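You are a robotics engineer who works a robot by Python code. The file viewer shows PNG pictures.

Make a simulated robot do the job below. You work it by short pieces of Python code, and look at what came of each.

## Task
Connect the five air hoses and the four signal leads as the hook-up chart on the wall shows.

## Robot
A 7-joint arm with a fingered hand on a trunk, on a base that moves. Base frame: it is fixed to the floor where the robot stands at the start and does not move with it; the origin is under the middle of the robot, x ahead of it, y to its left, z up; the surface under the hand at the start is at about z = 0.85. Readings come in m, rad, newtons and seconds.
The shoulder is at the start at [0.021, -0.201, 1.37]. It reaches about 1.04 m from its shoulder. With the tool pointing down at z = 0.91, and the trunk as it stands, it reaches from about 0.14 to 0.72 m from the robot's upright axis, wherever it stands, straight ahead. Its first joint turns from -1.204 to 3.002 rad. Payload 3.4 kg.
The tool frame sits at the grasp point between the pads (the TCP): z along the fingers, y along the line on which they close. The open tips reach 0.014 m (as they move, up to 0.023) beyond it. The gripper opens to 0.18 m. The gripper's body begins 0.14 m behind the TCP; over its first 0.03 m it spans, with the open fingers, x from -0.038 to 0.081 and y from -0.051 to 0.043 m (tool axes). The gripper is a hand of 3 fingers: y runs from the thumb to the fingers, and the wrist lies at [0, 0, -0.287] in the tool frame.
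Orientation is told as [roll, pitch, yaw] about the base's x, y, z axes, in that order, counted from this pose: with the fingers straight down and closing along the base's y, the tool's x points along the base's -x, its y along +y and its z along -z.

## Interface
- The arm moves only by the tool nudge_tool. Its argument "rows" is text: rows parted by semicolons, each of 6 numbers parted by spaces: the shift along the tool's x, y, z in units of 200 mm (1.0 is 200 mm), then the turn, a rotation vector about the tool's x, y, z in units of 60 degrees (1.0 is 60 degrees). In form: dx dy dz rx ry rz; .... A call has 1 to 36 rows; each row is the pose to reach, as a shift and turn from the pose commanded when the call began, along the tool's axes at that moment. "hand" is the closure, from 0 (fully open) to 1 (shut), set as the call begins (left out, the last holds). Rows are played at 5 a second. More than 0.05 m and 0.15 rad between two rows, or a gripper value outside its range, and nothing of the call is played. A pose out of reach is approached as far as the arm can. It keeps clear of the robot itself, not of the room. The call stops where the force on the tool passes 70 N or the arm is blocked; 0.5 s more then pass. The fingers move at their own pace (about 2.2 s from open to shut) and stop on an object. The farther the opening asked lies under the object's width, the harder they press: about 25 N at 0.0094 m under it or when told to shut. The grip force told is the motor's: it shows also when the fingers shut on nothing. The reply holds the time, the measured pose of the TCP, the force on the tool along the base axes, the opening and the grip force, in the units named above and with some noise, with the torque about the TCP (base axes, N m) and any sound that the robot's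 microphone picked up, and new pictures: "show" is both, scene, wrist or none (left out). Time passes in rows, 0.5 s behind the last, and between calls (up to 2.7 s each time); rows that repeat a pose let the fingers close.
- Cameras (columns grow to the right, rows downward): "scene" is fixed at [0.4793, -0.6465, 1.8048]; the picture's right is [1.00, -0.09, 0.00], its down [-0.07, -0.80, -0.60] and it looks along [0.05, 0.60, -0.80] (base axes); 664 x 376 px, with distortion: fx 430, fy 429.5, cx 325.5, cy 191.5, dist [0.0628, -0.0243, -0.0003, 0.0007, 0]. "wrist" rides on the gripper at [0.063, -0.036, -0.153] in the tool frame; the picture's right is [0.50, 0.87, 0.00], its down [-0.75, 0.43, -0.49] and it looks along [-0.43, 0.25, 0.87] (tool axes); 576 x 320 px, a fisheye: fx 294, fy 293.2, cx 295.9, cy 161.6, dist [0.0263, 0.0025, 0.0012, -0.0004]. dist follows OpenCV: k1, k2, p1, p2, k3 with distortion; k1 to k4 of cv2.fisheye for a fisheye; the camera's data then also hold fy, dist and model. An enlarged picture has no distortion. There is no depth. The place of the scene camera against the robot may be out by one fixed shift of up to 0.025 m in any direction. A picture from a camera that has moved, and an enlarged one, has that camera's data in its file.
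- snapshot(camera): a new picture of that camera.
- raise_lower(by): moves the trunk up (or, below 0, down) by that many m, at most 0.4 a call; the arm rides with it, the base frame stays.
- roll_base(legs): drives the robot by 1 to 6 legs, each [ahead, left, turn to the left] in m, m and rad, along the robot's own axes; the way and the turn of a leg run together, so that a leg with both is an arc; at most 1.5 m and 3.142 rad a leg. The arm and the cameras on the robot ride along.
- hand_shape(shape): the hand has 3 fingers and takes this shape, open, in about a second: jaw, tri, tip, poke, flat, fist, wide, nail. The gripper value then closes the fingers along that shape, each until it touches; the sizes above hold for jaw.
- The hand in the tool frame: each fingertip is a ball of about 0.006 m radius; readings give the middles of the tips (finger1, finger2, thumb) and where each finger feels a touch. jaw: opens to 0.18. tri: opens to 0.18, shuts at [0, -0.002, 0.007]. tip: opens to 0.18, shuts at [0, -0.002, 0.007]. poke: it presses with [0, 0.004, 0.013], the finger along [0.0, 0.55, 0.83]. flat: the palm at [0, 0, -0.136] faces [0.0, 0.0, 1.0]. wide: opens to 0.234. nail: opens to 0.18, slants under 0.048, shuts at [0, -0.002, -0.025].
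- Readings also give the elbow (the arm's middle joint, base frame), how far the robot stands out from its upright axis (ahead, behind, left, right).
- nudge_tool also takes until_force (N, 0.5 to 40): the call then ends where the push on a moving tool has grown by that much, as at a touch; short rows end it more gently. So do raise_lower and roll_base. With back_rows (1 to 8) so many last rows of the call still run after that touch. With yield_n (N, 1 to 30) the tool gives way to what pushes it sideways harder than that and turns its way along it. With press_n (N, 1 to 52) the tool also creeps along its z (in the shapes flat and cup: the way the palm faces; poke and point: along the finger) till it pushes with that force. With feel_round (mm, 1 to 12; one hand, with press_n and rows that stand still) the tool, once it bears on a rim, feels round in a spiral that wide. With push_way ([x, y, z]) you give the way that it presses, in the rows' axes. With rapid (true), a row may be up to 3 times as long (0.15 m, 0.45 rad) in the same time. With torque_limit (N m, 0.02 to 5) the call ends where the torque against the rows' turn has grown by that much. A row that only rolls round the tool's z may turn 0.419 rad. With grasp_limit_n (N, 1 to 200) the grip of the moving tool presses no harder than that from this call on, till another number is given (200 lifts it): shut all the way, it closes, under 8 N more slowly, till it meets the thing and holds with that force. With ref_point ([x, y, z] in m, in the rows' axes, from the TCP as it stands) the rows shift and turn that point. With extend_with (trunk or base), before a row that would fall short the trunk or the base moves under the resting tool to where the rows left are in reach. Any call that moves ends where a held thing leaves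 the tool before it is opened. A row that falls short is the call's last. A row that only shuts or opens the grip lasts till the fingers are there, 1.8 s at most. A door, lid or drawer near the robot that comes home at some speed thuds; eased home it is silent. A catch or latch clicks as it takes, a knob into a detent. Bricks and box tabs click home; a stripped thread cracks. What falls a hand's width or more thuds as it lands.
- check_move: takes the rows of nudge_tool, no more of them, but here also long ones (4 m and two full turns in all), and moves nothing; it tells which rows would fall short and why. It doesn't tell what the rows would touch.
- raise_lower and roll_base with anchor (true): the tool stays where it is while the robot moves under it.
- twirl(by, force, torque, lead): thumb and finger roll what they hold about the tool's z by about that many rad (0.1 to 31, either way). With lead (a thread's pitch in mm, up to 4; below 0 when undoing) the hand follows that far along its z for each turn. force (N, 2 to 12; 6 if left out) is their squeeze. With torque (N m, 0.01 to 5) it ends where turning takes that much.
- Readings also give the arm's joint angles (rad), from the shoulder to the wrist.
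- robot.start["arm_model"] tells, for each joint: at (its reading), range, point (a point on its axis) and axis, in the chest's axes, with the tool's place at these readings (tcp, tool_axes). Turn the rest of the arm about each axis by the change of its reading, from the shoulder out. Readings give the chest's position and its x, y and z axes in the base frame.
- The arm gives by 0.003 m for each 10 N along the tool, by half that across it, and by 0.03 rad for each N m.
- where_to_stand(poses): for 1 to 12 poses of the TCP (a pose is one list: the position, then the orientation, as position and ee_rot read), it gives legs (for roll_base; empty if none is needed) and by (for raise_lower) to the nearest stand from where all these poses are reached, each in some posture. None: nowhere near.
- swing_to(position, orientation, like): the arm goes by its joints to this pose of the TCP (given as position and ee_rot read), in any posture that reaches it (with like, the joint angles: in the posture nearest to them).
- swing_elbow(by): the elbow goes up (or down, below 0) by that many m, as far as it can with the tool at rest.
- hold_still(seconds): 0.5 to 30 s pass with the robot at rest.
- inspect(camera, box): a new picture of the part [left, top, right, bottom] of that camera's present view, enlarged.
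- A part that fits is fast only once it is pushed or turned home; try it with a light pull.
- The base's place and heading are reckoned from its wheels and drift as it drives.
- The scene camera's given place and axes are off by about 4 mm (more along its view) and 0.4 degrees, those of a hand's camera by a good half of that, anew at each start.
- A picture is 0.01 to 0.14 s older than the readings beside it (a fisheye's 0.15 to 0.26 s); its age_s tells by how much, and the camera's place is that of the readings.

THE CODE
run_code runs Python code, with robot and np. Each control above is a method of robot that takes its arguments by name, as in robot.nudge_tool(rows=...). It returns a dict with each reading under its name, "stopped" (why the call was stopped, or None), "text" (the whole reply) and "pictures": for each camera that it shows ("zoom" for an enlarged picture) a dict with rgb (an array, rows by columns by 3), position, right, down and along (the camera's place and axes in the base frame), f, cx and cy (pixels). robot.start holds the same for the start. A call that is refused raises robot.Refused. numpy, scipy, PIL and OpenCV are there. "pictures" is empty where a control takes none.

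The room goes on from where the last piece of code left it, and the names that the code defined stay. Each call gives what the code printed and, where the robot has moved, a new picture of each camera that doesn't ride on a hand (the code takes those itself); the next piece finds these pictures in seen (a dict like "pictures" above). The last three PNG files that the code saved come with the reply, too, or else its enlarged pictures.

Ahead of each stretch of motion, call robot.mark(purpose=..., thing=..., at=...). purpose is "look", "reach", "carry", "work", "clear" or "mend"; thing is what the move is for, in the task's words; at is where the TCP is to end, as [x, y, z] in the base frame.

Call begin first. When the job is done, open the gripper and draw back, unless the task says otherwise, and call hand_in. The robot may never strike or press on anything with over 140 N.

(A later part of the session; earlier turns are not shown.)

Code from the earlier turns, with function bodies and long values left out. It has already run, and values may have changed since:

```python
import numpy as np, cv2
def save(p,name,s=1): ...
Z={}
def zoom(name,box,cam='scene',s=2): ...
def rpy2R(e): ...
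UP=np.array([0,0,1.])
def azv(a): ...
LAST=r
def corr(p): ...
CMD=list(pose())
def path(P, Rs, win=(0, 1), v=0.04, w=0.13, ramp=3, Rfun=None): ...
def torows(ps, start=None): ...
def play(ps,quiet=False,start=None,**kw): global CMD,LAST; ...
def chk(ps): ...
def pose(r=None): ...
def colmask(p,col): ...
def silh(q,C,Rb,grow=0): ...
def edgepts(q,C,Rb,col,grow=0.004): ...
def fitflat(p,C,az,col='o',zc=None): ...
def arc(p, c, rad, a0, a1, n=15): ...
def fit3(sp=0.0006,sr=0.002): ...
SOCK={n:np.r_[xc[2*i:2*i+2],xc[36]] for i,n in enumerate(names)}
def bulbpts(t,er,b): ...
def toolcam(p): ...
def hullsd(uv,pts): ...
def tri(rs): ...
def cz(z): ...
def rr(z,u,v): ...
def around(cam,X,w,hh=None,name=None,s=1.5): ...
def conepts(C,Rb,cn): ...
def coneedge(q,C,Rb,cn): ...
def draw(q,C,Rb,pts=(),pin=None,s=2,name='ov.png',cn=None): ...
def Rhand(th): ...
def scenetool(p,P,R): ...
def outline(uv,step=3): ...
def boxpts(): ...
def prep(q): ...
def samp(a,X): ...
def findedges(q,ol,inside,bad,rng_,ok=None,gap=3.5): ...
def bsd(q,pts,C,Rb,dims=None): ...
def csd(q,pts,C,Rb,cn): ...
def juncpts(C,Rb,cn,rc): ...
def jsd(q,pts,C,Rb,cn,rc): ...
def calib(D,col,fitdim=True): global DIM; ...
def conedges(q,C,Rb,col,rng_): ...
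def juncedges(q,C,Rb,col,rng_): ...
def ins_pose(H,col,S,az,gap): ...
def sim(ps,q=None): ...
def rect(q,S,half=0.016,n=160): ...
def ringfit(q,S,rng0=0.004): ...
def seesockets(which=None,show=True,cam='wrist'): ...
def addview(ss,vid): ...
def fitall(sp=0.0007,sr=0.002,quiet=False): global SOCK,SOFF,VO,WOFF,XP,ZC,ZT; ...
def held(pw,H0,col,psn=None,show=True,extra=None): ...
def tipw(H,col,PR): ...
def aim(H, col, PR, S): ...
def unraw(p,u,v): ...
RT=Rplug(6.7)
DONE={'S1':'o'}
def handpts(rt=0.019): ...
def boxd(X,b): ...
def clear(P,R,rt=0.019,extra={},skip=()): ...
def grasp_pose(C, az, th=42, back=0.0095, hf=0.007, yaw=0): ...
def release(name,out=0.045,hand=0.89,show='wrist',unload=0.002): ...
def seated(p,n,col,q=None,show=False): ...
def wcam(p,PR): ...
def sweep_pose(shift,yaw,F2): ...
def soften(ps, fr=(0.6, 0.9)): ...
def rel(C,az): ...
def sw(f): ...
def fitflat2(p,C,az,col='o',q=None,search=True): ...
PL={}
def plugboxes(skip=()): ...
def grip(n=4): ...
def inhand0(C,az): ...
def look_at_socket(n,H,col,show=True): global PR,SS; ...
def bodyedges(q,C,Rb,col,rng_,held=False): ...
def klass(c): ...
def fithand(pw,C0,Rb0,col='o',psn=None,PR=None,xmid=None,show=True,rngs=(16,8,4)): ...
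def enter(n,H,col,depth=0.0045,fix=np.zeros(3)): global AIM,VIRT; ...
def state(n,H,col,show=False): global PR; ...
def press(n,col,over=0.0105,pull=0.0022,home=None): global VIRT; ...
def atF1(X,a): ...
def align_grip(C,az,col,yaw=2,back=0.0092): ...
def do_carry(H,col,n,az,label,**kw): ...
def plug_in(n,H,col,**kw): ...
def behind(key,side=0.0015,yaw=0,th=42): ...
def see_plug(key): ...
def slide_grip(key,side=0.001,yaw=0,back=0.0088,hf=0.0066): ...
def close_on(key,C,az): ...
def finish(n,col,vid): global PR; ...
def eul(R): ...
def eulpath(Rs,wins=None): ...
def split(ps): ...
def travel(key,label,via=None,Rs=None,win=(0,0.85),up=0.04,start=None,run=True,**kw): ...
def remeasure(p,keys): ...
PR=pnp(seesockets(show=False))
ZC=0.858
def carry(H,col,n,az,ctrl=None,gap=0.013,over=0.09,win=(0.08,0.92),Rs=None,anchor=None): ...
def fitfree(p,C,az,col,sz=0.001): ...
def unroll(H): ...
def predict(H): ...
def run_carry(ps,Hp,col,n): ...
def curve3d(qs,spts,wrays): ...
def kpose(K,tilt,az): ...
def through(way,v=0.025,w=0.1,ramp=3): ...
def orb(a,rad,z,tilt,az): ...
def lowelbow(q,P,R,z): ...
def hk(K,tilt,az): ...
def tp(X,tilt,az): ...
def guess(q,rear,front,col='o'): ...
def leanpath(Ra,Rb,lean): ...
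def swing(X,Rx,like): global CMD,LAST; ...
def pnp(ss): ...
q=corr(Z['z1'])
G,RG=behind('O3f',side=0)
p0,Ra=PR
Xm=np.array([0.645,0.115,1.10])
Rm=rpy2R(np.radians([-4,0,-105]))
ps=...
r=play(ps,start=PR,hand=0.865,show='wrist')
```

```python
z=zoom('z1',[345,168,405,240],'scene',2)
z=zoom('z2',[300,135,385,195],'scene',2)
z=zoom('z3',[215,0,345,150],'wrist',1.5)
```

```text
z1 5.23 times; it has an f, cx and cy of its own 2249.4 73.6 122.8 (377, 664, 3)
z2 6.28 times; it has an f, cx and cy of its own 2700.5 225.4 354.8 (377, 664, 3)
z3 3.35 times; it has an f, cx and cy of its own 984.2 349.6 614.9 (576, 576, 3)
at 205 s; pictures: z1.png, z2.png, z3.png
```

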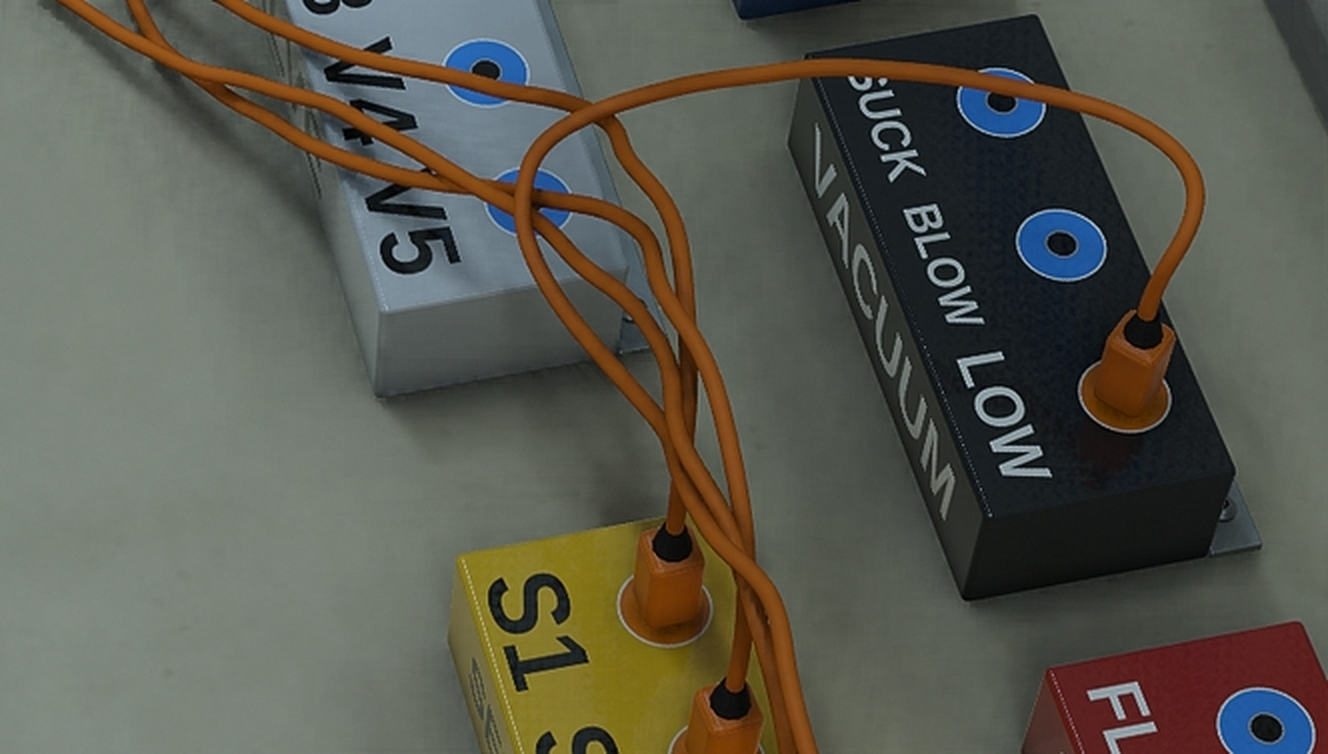

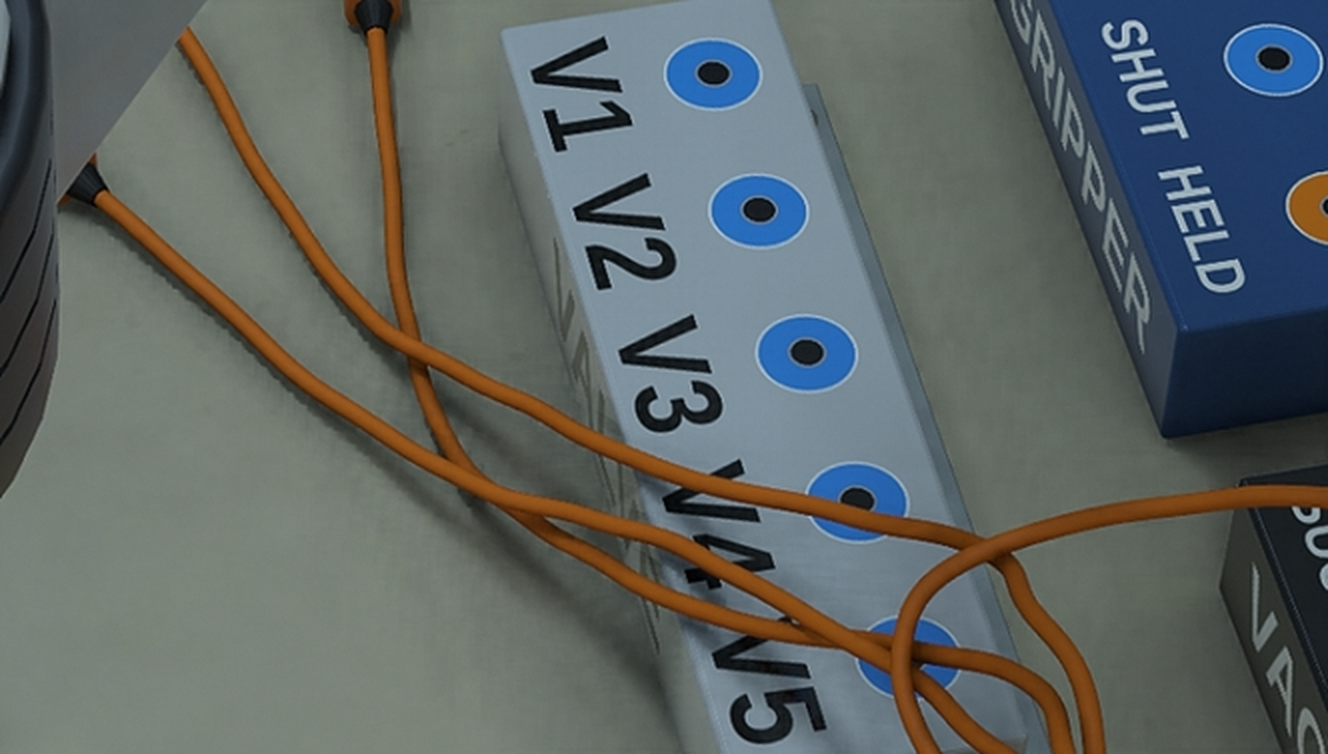

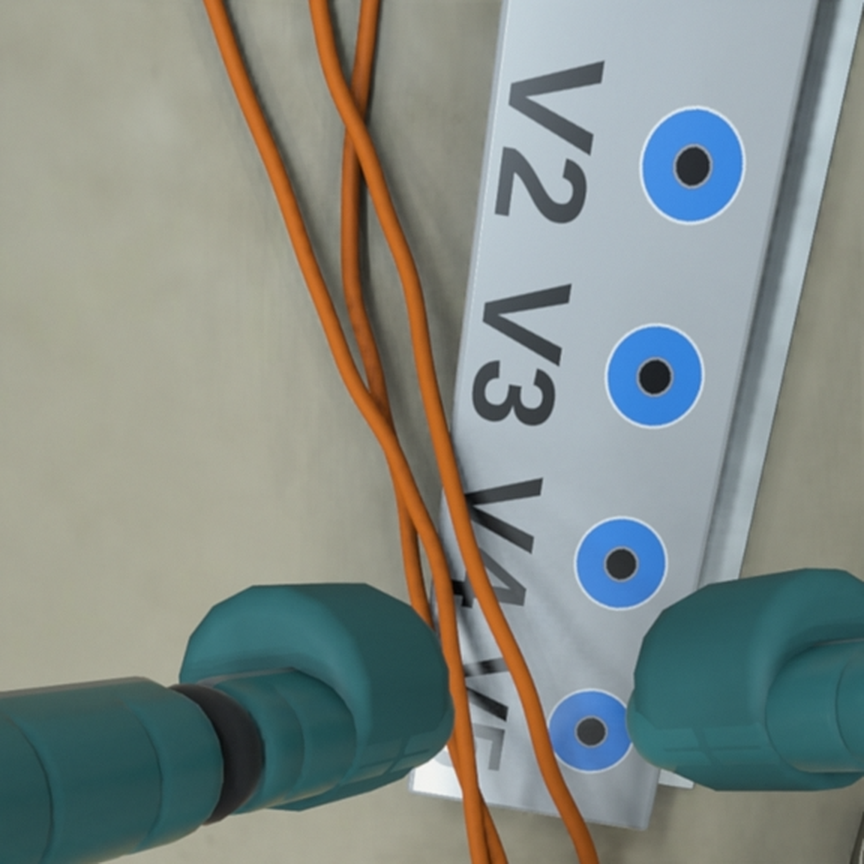

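```python
C,az,col=PL['O3f']
for yw in (0,-4,-8,-12,-16):
    print(yw,[clear(*grasp_pose(C,az,back=b,hf=0.0066,yaw=yw),0.019,plugboxes(['O3f'])) for b in (0.019,0.014,0.0088)])
```

```text
0 [(np.float64(-4.2), 'O4f'), (np.float64(-2.7), 'O4f'), (np.float64(-1.7), 'O4f')]
-4 [(np.float64(-3.1), 'O4f'), (np.float64(-1.9), 'O4f'), (np.float64(-0.7), 'O4f')]
-8 [(np.float64(-2.0), 'O4f'), (np.float64(-0.8), 'O4f'), (np.float64(0.6), 'O4f')]
-12 [(np.float64(-0.7), 'O4f'), (np.float64(0.6), 'O4f'), (np.float64(2.2), 'O4f')]
-16 [(np.float64(1.4), 'O4f'), (np.float64(2.4), 'O4f'), (np.float64(4.1), 'O4f')]
at 205 s; pictures: none, as the robot has not moved
```

```python
def hover(key,label,yaw=0,side=0.0,back=0.012,dz=0.018,ctrl=None,start=None,Rs=None,win=(0,0.85),Rfun=None,run=True):
    C,az,col=PL[key];lat=np.cross(UP,azv(az));G,RG=grasp_pose(C+(lat*side)[:2],az,42,back=back,hf=0.0066,yaw=yaw);G1=G+UP*dz;p0,Ra=start or pose()
    ps=path([p0]+(ctrl if ctrl is not None else [p0+UP*0.05,G1+UP*0.14])+[G1+UP*0.06,G1],None,win=win,v=0.045,w=0.14,ramp=3,Rfun=Rfun or eulpath([Ra]+(Rs or [])+[RG]));ps=soften(ps,(0.8,))
    cl=[clear(*x,0.019,plugboxes([key])) for x in ps];print(len(ps),'min clearance',min(cl));t=robot.check_move(rows=torows(ps,start)[0])['text'];s_=sim(ps)
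    if 'every row' not in t or min(cl)[0]<1 or not run or s_[:,5].max()>-0.25:
        print(t);print(np.c_[s_,[x[0] for x in ps]][::2].round(2));return False
    robot.mark(purpose='reach',thing=label,at=G.round(4).tolist())
    r=play(ps,start=start,hand=0.865,show='wrist',quiet=True);print(r['force'],r.get('touch'),r['joint angles'],r['elbow'],r['stopped'],r.get('heard'));save(r['pictures']['wrist'],'w.png',1.5)
    zoom('g1',[225,75,375,225],'wrist',1.0);C2,az2,e,n=fitflat2(Z['g1'],*PL[key]);print('moved',((C2-C)*1000).round(1),'az',round(az2,1),'rms',e,n,rel(C2,az2).tolist())
    ok=e<1.3 and n>40
    if ok: PL[key]=(C2,az2,col)
    return ok
def settle(key,yaw=0,side=0.0,back=0.0092,hf=0.0058):
    C,az,col=PL[key];lat=np.cross(UP,azv(az));G,RG=grasp_pose(C+(lat*side)[:2],az,42,back=back,hf=hf,yaw=yaw);P,R=pose()
    ps=soften(path([P,np.r_[G[:2],P[2]*0.6+G[2]*0.4],G],[R,RG],win=(0,0.6),v=0.009,w=0.1,ramp=2),(0.85,))
    r=play(ps,quiet=True,show='wrist');zoom('g1',[235,85,365,215],'wrist',1.0);C2,az2,e,n=fitflat2(Z['g1'],C,az,col);T=rel(C2,az2);print('flank',T.tolist(),'az',round(az2,1),e,n,r.get('touch'),r['force'])
    m=(T[0]+T[1])/2;PL[key]=(C2,az2,col)
    if -10<m[0]<-5.3 and abs(m[1])<3.2 and m[2]<8.3 and T[:2,0].min()>-11.8: return close_on(key,C2,az2)
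    print('needs a correction')
ok=hover('O3f','far plug of the signal lead from S1',yaw=-9,side=0.002,ctrl=[np.array([0.57,0.23,1.07])])
```

```text
15 min clearance (np.float64(14.2), 'O4f')
[-0.1, 0.4, -0.1] None [0.73, 0.653, -1.168, 1.838, 1.428, -0.894, 2.412] [0.3424, -0.1896, 1.1338] None None
g1 3.66 times; it has an f, cx and cy of its own 1076.2 271.5 334.2 (576, 576, 3)
moved [2.7 0.6] az 109.8 rms 0.4 77 [[-14.0, -11.7, 23.7], [-11.2, 21.1, 24.2], [5.3, 1.9, 45.9]]
at 208 s; pictures: scene, w.png, g1.png
```

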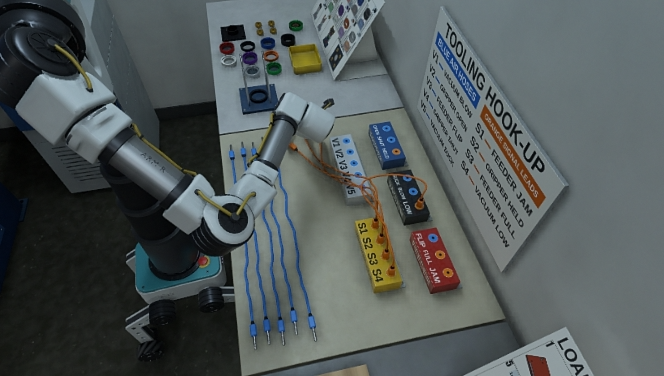

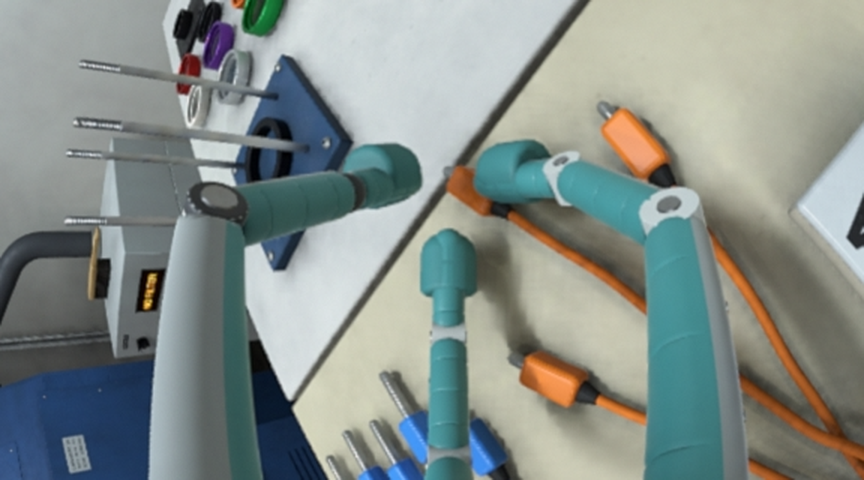

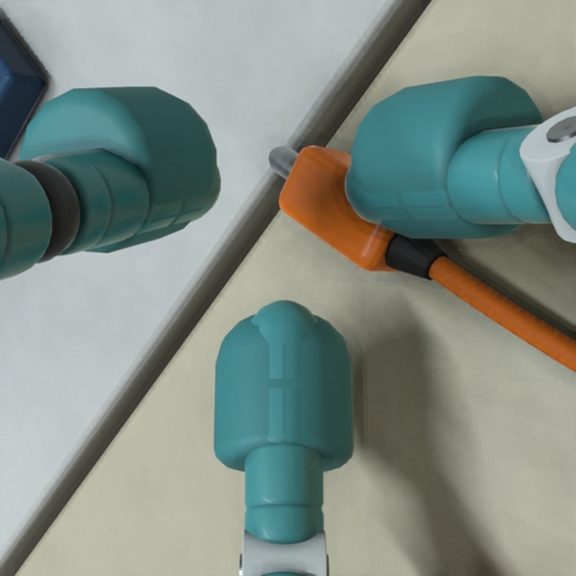

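```python
H=settle('O3f',yaw=-8,side=0.001,back=0.009)
```

```text
g1 4.27 times; it has an f, cx and cy of its own 1255.4 269.0 340.8 (576, 576, 3)
flank [[-10.5, -13.7, 5.2], [-6.3, 17.3, 5.0], [9.3, -1.4, 25.6]] az 109.3 0.8 151 [[0.0137, 0.0117, 0.0135], [-0.0138, 0.012, 0.0137], None] [-0.7, -1.3, 1.2]
grip 16.0 0.0095 [-0.5, 0.6, 2.6] [[0.0067, 0.0042, 0.0066], [-0.0064, 0.0047, 0.0071], [-0.0002, -0.0041, 0.0089]]
g2 6.26 times; it has an f, cx and cy of its own 1841.8 261.5 395.6 (576, 576, 3)
C [ 0.2  0.9 12.4] th 39.8 yaw -4.7 roll 1.1 tip [ -1.6 -13.1  29.2] rms 0.47 20 59 25 0
depth votes [2.4 1.3 1.7] -> 1.8 C [-0.4  1.4 14. ] tips [[-8.0, -10.8, 2.3], [-5.7, 10.5, 2.0], [-2.2, -0.5, 10.4]]
at 212 s; pictures: scene, g1.png, g2.png
```

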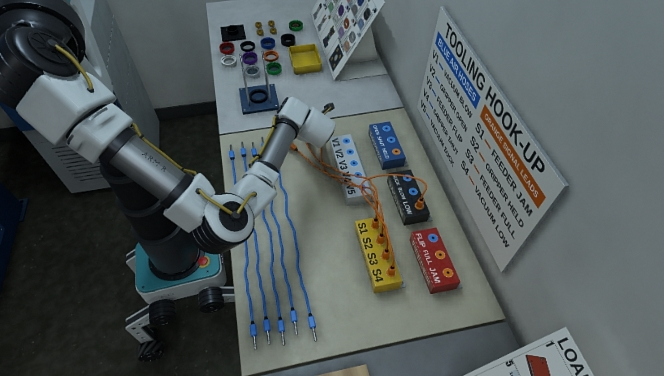

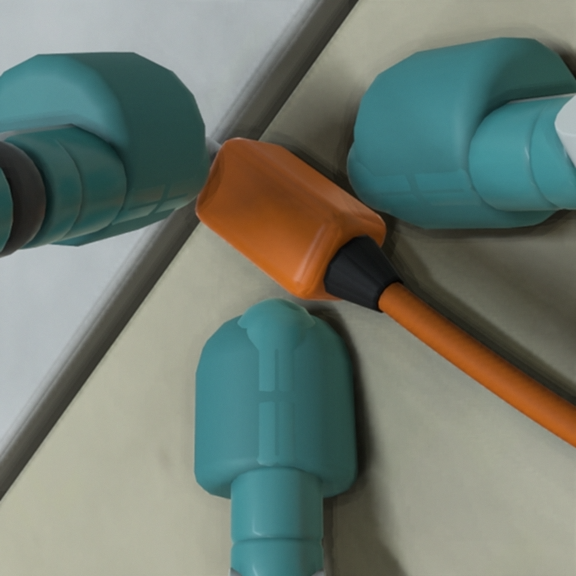

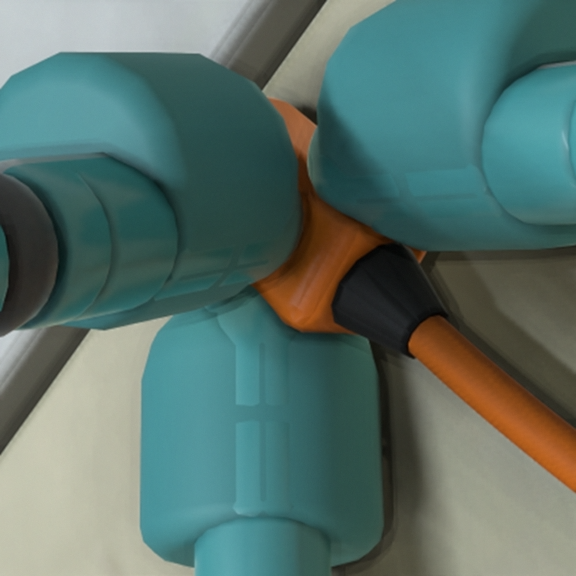

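```python
Hp=predict(H);P,R=pose();A1=SOCK['S1']+UP*0.034
Pi,Ri=ins_pose(Hp,'o',SOCK['JAM'],-58,0.013)
Xh=Pi+np.array([-0.045,-0.005,0.075])
ps=path([P,P+[0.005,-0.035,0.09],np.array([0.50,0.10,1.10]),np.array([0.47,-0.22,1.13]),np.array([0.66,-0.25,1.13]),Xh],None,win=(0.08,0.85),v=0.04,w=0.13,Rfun=eulpath([R,Ri]))
print(np.c_[sim(ps),[x[0] for x in ps],[np.linalg.norm(x[0]-A1) for x in ps]][::2].round(2));chk(ps);print(min(clear(*x,0.011) for x in ps))
```

```text
[[ 0.72  0.65 -1.16  1.8   1.46 -0.89  2.34  0.    0.34 -0.19  1.13  0.51  0.32  0.88  0.43]
 [ 0.75  0.77 -1.11  1.93  1.52 -0.95  2.38  0.    0.34 -0.23  1.16  0.51  0.28  0.93  0.39]
 [ 0.83  0.91 -1.08  2.06  1.56 -1.08  2.44  0.    0.33 -0.26  1.2   0.51  0.22  0.98  0.34]
 [ 0.93  1.02 -1.06  2.15  1.59 -1.25  2.47  0.    0.33 -0.29  1.24  0.51  0.15  1.01  0.3 ]
 [ 1.03  1.1  -1.05  2.22  1.59 -1.44  2.46  0.    0.32 -0.31  1.28  0.51  0.08  1.05  0.26]
 [ 1.11  1.16 -1.06  2.27  1.54 -1.62  2.43  0.    0.31 -0.32  1.3   0.52  0.01  1.07  0.23]
 [ 1.15  1.22 -1.09  2.31  1.4  -1.76  2.35  0.    0.3  -0.34  1.32  0.54 -0.06  1.09  0.22]
 [ 1.15  1.26 -1.15  2.31  1.17 -1.83  2.23  0.    0.28 -0.35  1.32  0.57 -0.13  1.1   0.22]
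 [ 1.12  1.27 -1.23  2.22  0.9  -1.79  2.09  0.    0.28 -0.35  1.31  0.61 -0.19  1.1   0.22]
 [ 1.11  1.19 -1.29  2.    0.75 -1.69  1.99  0.    0.3  -0.33  1.3   0.68 -0.22  1.08  0.21]
 [ 1.12  1.04 -1.32  1.73  0.7  -1.58  1.91  0.    0.34 -0.29  1.28  0.75 -0.22  1.04  0.2 ]
 [ 1.11  0.96 -1.34  1.59  0.68 -1.52  1.89  0.    0.36 -0.27  1.27  0.77 -0.21  1.01  0.19]]
23 every row is in reach
fingertips at the last pose, as now bent (base frame): [[0.788, -0.212, 1.009], [0.77, -0.223, 1.008], [0.775, -0.21, 1.005]]
(np.float64(21.2), 'V')
at 212 s; pictures: scene
```

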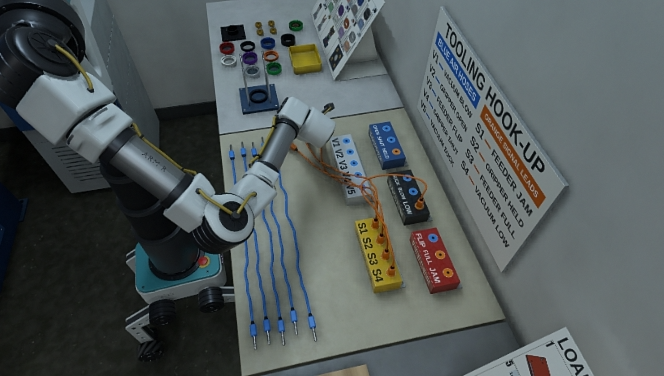

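```python
robot.mark(purpose='carry',thing='signal lead plug to JAM',at=(Pi-UP*0.022).round(4).tolist())
r=play(ps,show='wrist');save(r['pictures']['wrist'],'w.png',2)
z=zoom('z1',[290,120,440,290],'scene',2)
```

```text
time: 217.7 | position: [0.7746, -0.2112, 1.0108] | ee_rot: [0.626, 0.079, -2.58] | force: [0.5, 0.2, -0.4] | torque: [-0.04, -0.03, 0.0] | width: 0.0062 | gripper_force: 15.8 | fingertips: [[0.011, 0.0043, 0.0072], [-0.0105, 0.0057, 0.0075], [0.0002, -0.0013, 0.0047]] | touch: [[0.0071, 0.0042, 0.0068], [-0.0073, 0.0043, 0.0076], [0.0011, 0.0012, 0.0068]] | joint angles: [1.117, 0.955, -1.337, 1.609, 0.677, -1.548, 1.899] | joints allow a turn about the tool's z of: [2.269, -5.236]
  n 23 err [-0.0218  0.8766 -0.116 ] [0.0881 0.2452 0.1459] stopped None
z1 2.22 times; it has an f, cx and cy of its own 954.5 244.9 158.5 (377, 664, 3)
at 218 s; pictures: scene, w.png, z1.png
```

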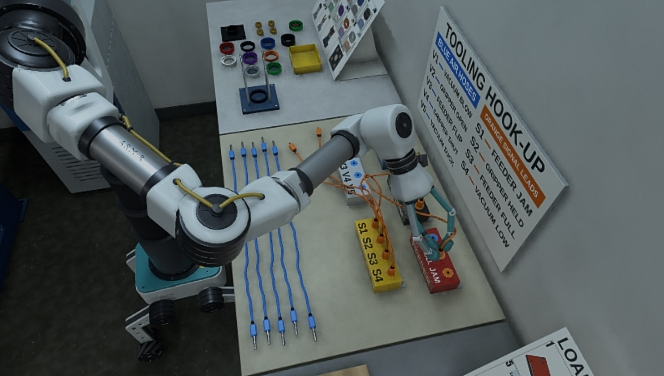

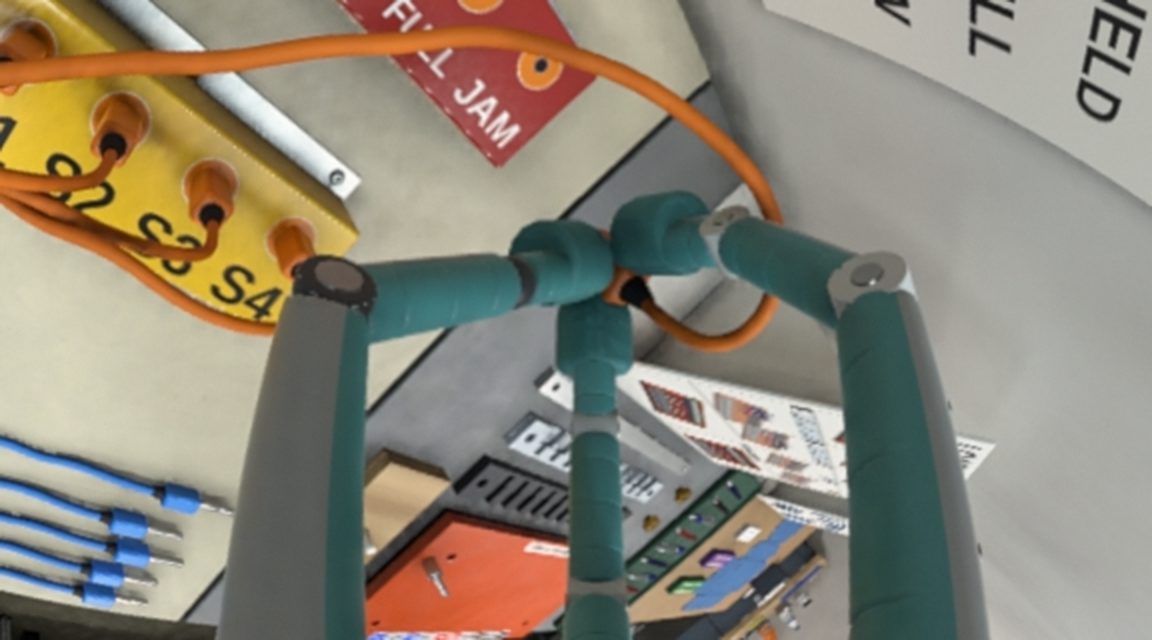

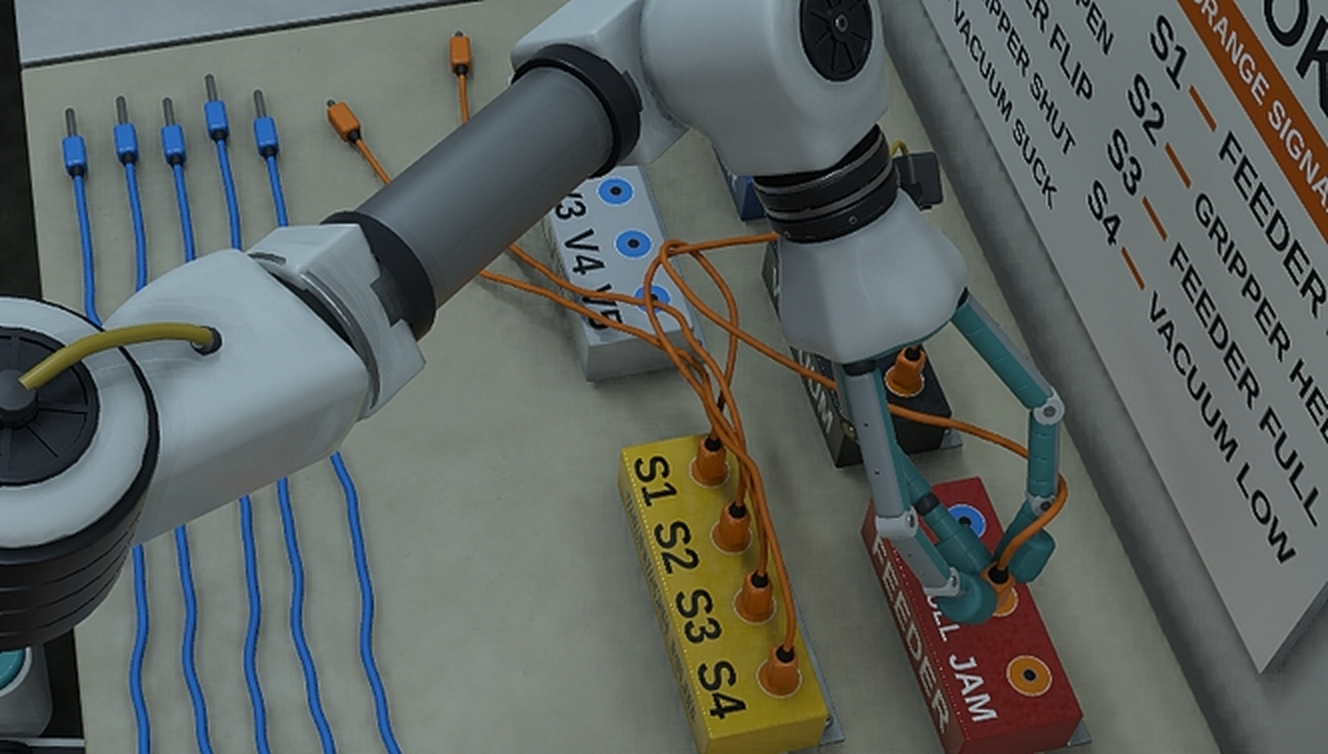

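```python
P,R=pose();Pi,Ri=ins_pose(Hp,'o',SOCK['JAM'],-32,0.013)
ps=soften(path([P,np.r_[Pi[:2],P[2]-0.015],Pi],[R,Ri],win=(0,0.85),v=0.025,w=0.12,ramp=2),(0.85,));print(min(clear(*x,0.011) for x in ps));chk(ps)
H=run_carry(ps,Hp,'o','JAM')
z=zoom('z1',[320,150,460,290],'scene',2)
```

```text
(np.float64(25.5), 'F')
7 every row is in reach
fingertips at the last pose, as now bent (base frame): [[0.828, -0.205, 0.935], [0.818, -0.224, 0.933], [0.817, -0.211, 0.933]]
time: 219.5 | position: [0.8167, -0.2118, 0.9377] | ee_rot: [0.63, 0.083, -2.127] | force: [-0.2, -0.8, -0.2] | torque: [-0.04, -0.02, 0.02] | width: 0.0062 | gripper_force: 16.3 | fingertips: [[0.0108, 0.003, 0.008], [-0.0099, 0.0039, 0.0066], [0.0001, -0.001, 0.0041]] | touch: [[0.0077, 0.0035, 0.0067], [-0.005, 0.003, 0.0095], [0.0006, 0.0005, 0.0069]] | joint angles: [1.025, 1.005, -1.396, 1.503, 0.627, -1.068, 1.546] | joints allow a turn about the tool's z of: [3.142, -4.887]
  n 7 err [ 0.5543 -0.3447  1.222 ] [-0.0181 -0.1     0.0225] stopped None
g2 6.26 times; it has an f, cx and cy of its own 1841.8 261.5 395.6 (576, 576, 3)
pnp [-0.1  2.8 -0.7 -2.6  0.1  0.6] rms 0.48 ['S3', 'S4', 'FULL', 'JAM'] dP [-1.6 -1.8  2.3]
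C [ 0.7  3.8 14.6] th 35.4 yaw -4.3 roll -1.8 tip [-0.9 -8.9 32.5] rms 0.61 16 77 22 0
depth votes [2.4 1.7 0.4] -> 1.2 C [ 0.3  4.2 15.7] tips [[-6.3, -10.2, 5.1], [-6.5, 10.6, 5.8], [-6.4, 0.4, 10.9]]
tip-JAM [ 1.1 -2.4 15.7] dir [ 0.016 -0.002 -1.   ]
z1 2.69 times; it has an f, cx and cy of its own 1158.4 159.4 111.7 (377, 664, 3)
at 219 s; pictures: scene, ov.png, h2.png, z1.png
```

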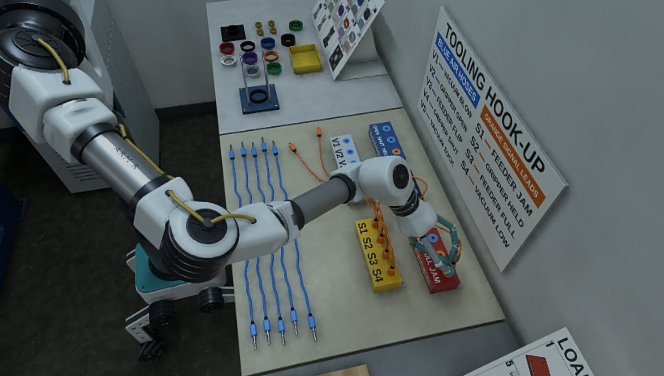

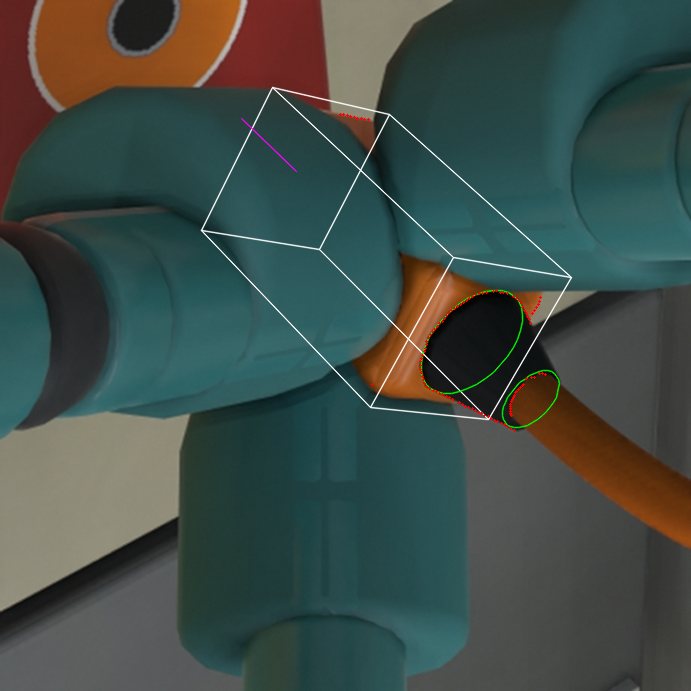

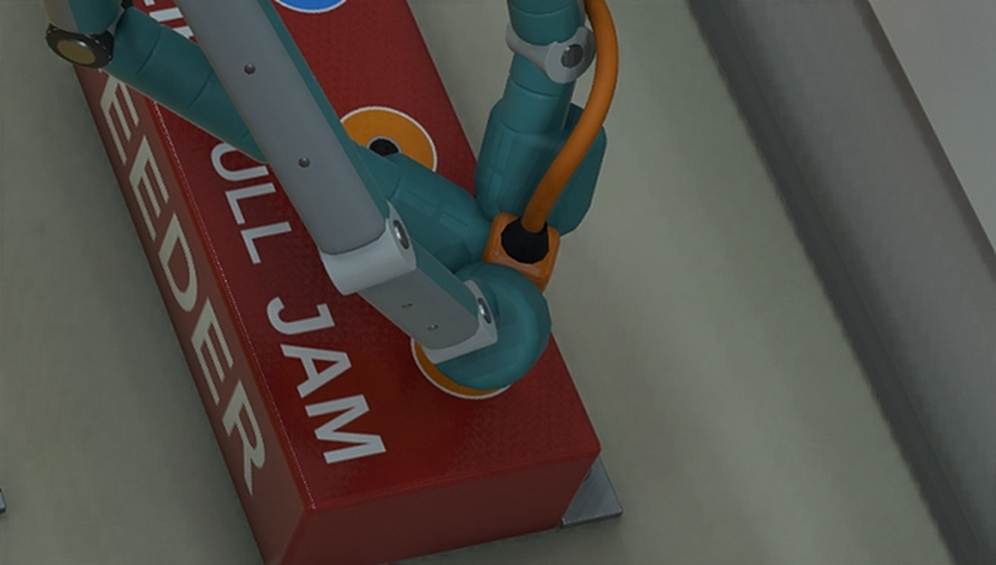

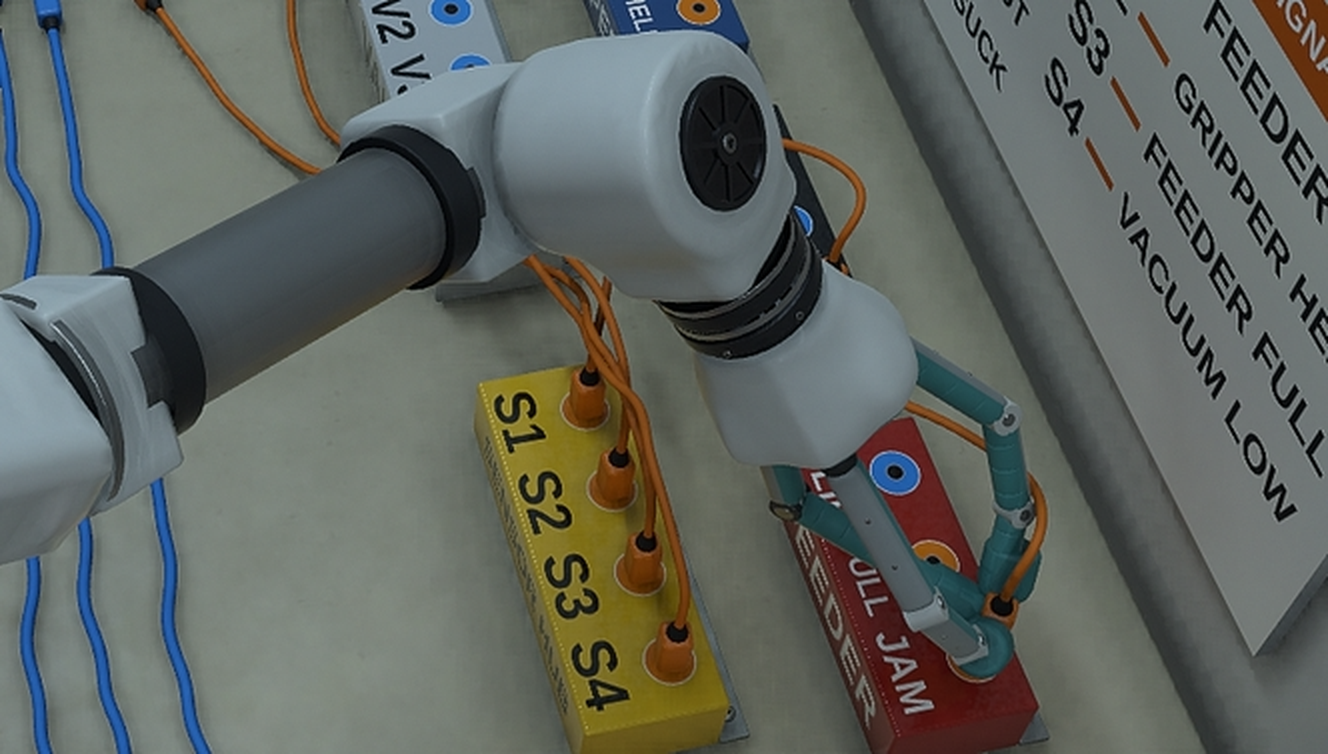

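```python
H3,good=plug_in('JAM',H,'o');print(good)
if good: finish('JAM','o','v13');save(LAST['pictures']['wrist'],'w.png',2)
```

```text
enter: force [-0.7, -1.1, 3.4] was [-0.2 -0.8 -0.2] heard None stopped None
g2 6.26 times; it has an f, cx and cy of its own 1841.8 261.5 395.6 (576, 576, 3)
pnp [-1.5  0.4 -0.5  0.3 -0.3  1.6] rms 0.49 ['S3', 'S4', 'FULL', 'JAM'] dP [-1.7  0.1 -0.3]
C [ 1.   4.2 13.4] th 33.8 yaw -7.2 roll -3.2 tip [-1.7 -7.9 31.5] rms 0.44 13 92 4 0
depth votes [2.4 0.7 1. ] -> 1.3 C [ 0.6  4.6 14.5] tips [[-5.9, -9.7, 6.0], [-5.8, 9.3, 3.2], [-5.5, 0.6, 10.5]]
tip-JAM [-0.   0.1 -2.4] dir [ 0.004 -0.059 -0.998]
press+pull: force [-1.3, 0.5, 0.2] None heard None stopped stopped in row 4: the held thing left the tool; the commanded pose is now the measured one grip 12.4
g2 6.26 times; it has an f, cx and cy of its own 1841.8 261.5 395.6 (576, 576, 3)
pnp [-1.1 -0.6 -0.4 -0.4 -1.1  2.1] rms 0.19 ['S3', 'S4', 'FULL'] dP [-1.   0.6 -0.8]
C [ 0.6  4.6 14.5] th 33.8 yaw -7.2 roll -3.2 tip [-2.1 -7.6 32.7] rms 0.00 0 0 0 0
depth votes [ 2.4 -3.4  4.8] -> 2.2 C [-0.2  5.2 16.5] tips [[-3.1, -8.3, 11.6], [-6.7, 4.8, 4.9], [-7.8, 0.1, 8.7]]
tip-JAM [  1.4  -1.2 -13.9] dir [ 0.002 -0.056 -0.998]
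False
at 222 s; pictures: scene, g2.png
```

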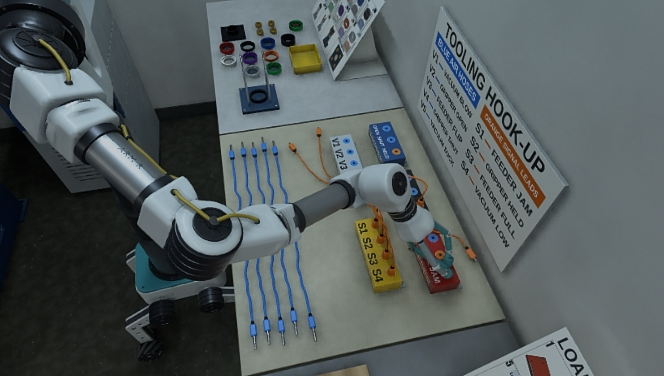

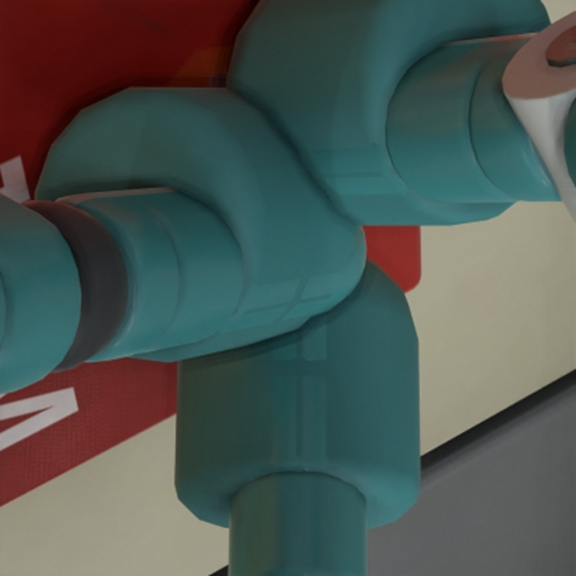

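```python
z=zoom('z1',[420,205,510,285],'scene',2)
w=robot.snapshot(camera='wrist')['pictures']['wrist'];save(w,'w.png',2)
print(LAST['text'])
```

```text
z1 4.73 times; it has an f, cx and cy of its own 2032.9 -321.1 -63.5 (377, 664, 3)
time: 222.0
position: [0.8158, -0.2076, 0.9107]
ee_rot: [0.62, 0.079, -2.129]
force: [-1.3, 0.5, 0.2]
torque: [-0.01, -0.02, 0.01]
width: 0.0001
gripper_force: 12.4
shape: jaw
fingertips: [[0.0078, -0.0036, 0.0081], [-0.0044, 0.0055, 0.0079], [0.0002, 0.0024, 0.0052]]
joint angles: [1.011, 0.979, -1.431, 1.457, 0.614, -1.028, 1.569]
elbow: [0.3422, -0.282, 1.2398]
joints allow a turn about the tool's z of: [3.142, -5.061]
trunk travel left (down, up): [-0.472, 0.07]
robot x, y, heading: [0.0272, 0.1753, 0.174]
stands out: [0.734, 0.277, 0.265, 0.582]
chest position: [0.0347, 0.1676, 1.3668]
chest axes: [[0.985, 0.1723, -0.0052], [-0.1723, 0.985, 0.0055], [0.0061, -0.0045, 1.0]]
stopped in row 4: the held thing left the tool; the commanded pose is now the measured one
at 222 s; pictures: z1.png, w.png
```

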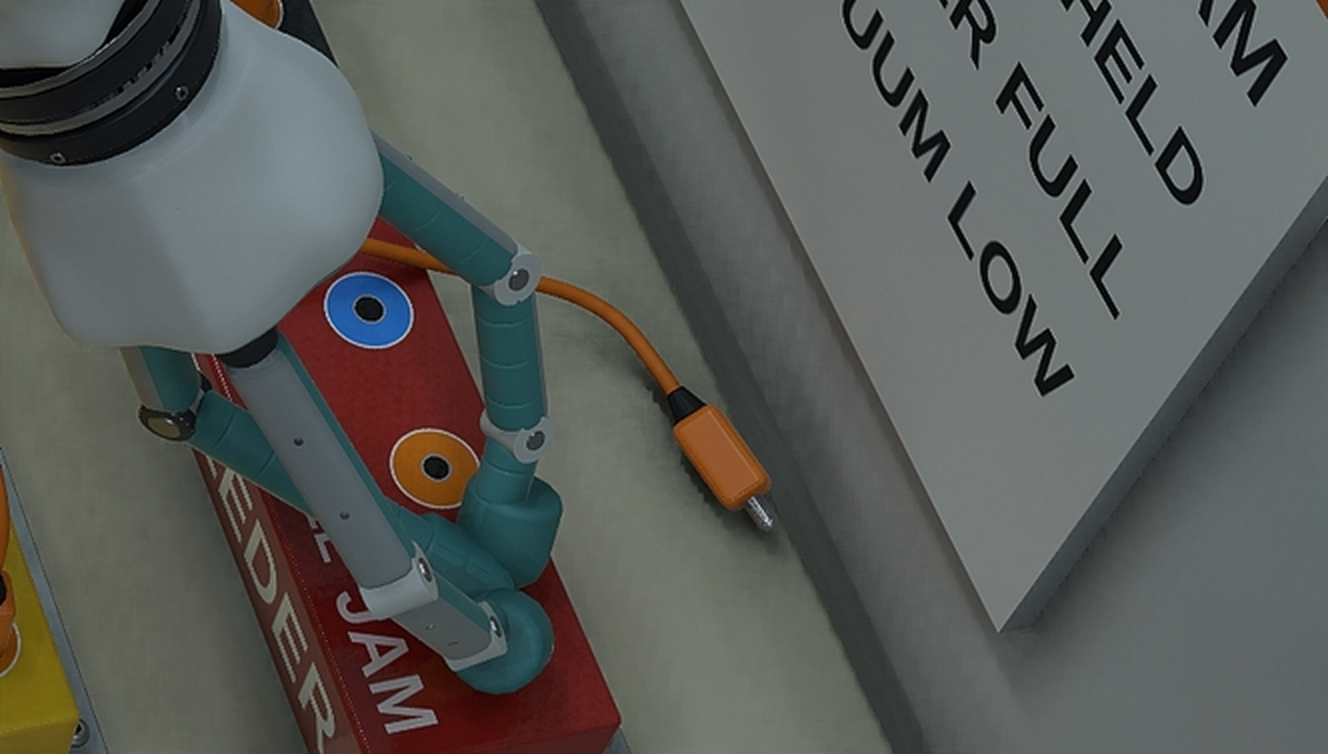

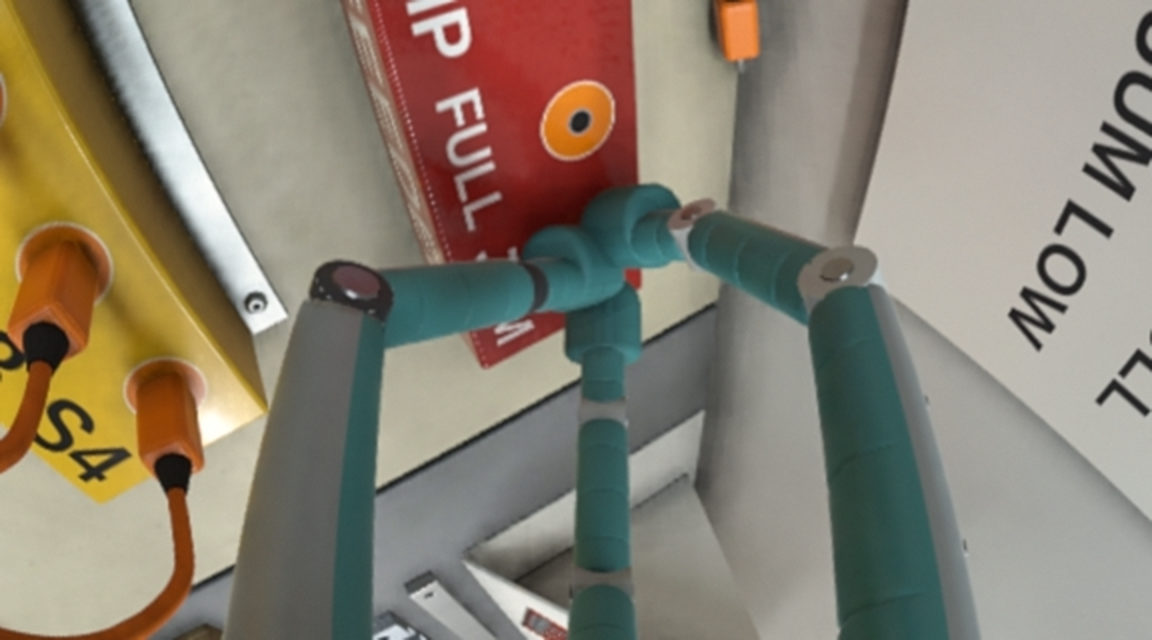

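```python
q=corr(Z['z1']);c,a=guess(q,(722,458),(765,525));PL['O3f']=(c,a,'o');print(c,a,c@RT[:2,0])
P,R=pose();CMD=[P.copy(),R.copy()] if False else CMD
X=np.array([0.795,-0.135,1.0]);Rx=rpy2R(np.radians([28,0,-112]))
ps=path([P,P+[-0.005,0.003,0.06],X],[R,Rx],v=0.03,w=0.1,ramp=2);chk(ps)
robot.mark(purpose='mend',thing='cable of the signal lead from S1',at=X.tolist())
r=play(ps,hand=0.8,show='wrist');save(r['pictures']['wrist'],'w.png',2)
z=zoom('z1',[345,160,495,280],'scene',2)
```

```text
[ 0.9084 -0.1562] -75.28907266854507 0.8840105845226212
6 every row is in reach
fingertips at the last pose, as now bent (base frame): [[0.797, -0.126, 0.99], [0.8, -0.141, 0.994], [0.798, -0.135, 0.996]]
time: 223.9 | position: [0.7953, -0.1342, 0.9994] | ee_rot: [0.488, 0.0, -1.954] | force: [-0.7, -0.5, 0.6] | torque: [0.0, -0.01, 0.0] | width: 0.0369 | gripper_force: 0.1 | fingertips: [[0.0208, 0.012, 0.0074], [-0.0215, 0.0132, 0.0065], [0.0, -0.0244, 0.0073]] | joint angles: [1.199, 0.981, -1.41, 1.641, 0.871, -1.283, 1.318] | joints allow a turn about the tool's z of: [3.142, -4.538]
  n 6 err [0.0004 2.0498 0.2045] [ 0.2098 -0.0416  0.0625] stopped None
z1 3.14 times; it has an f, cx and cy of its own 1351.1 37.6 98.9 (377, 664, 3)
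at 224 s; pictures: scene, w.png, z1.png
```

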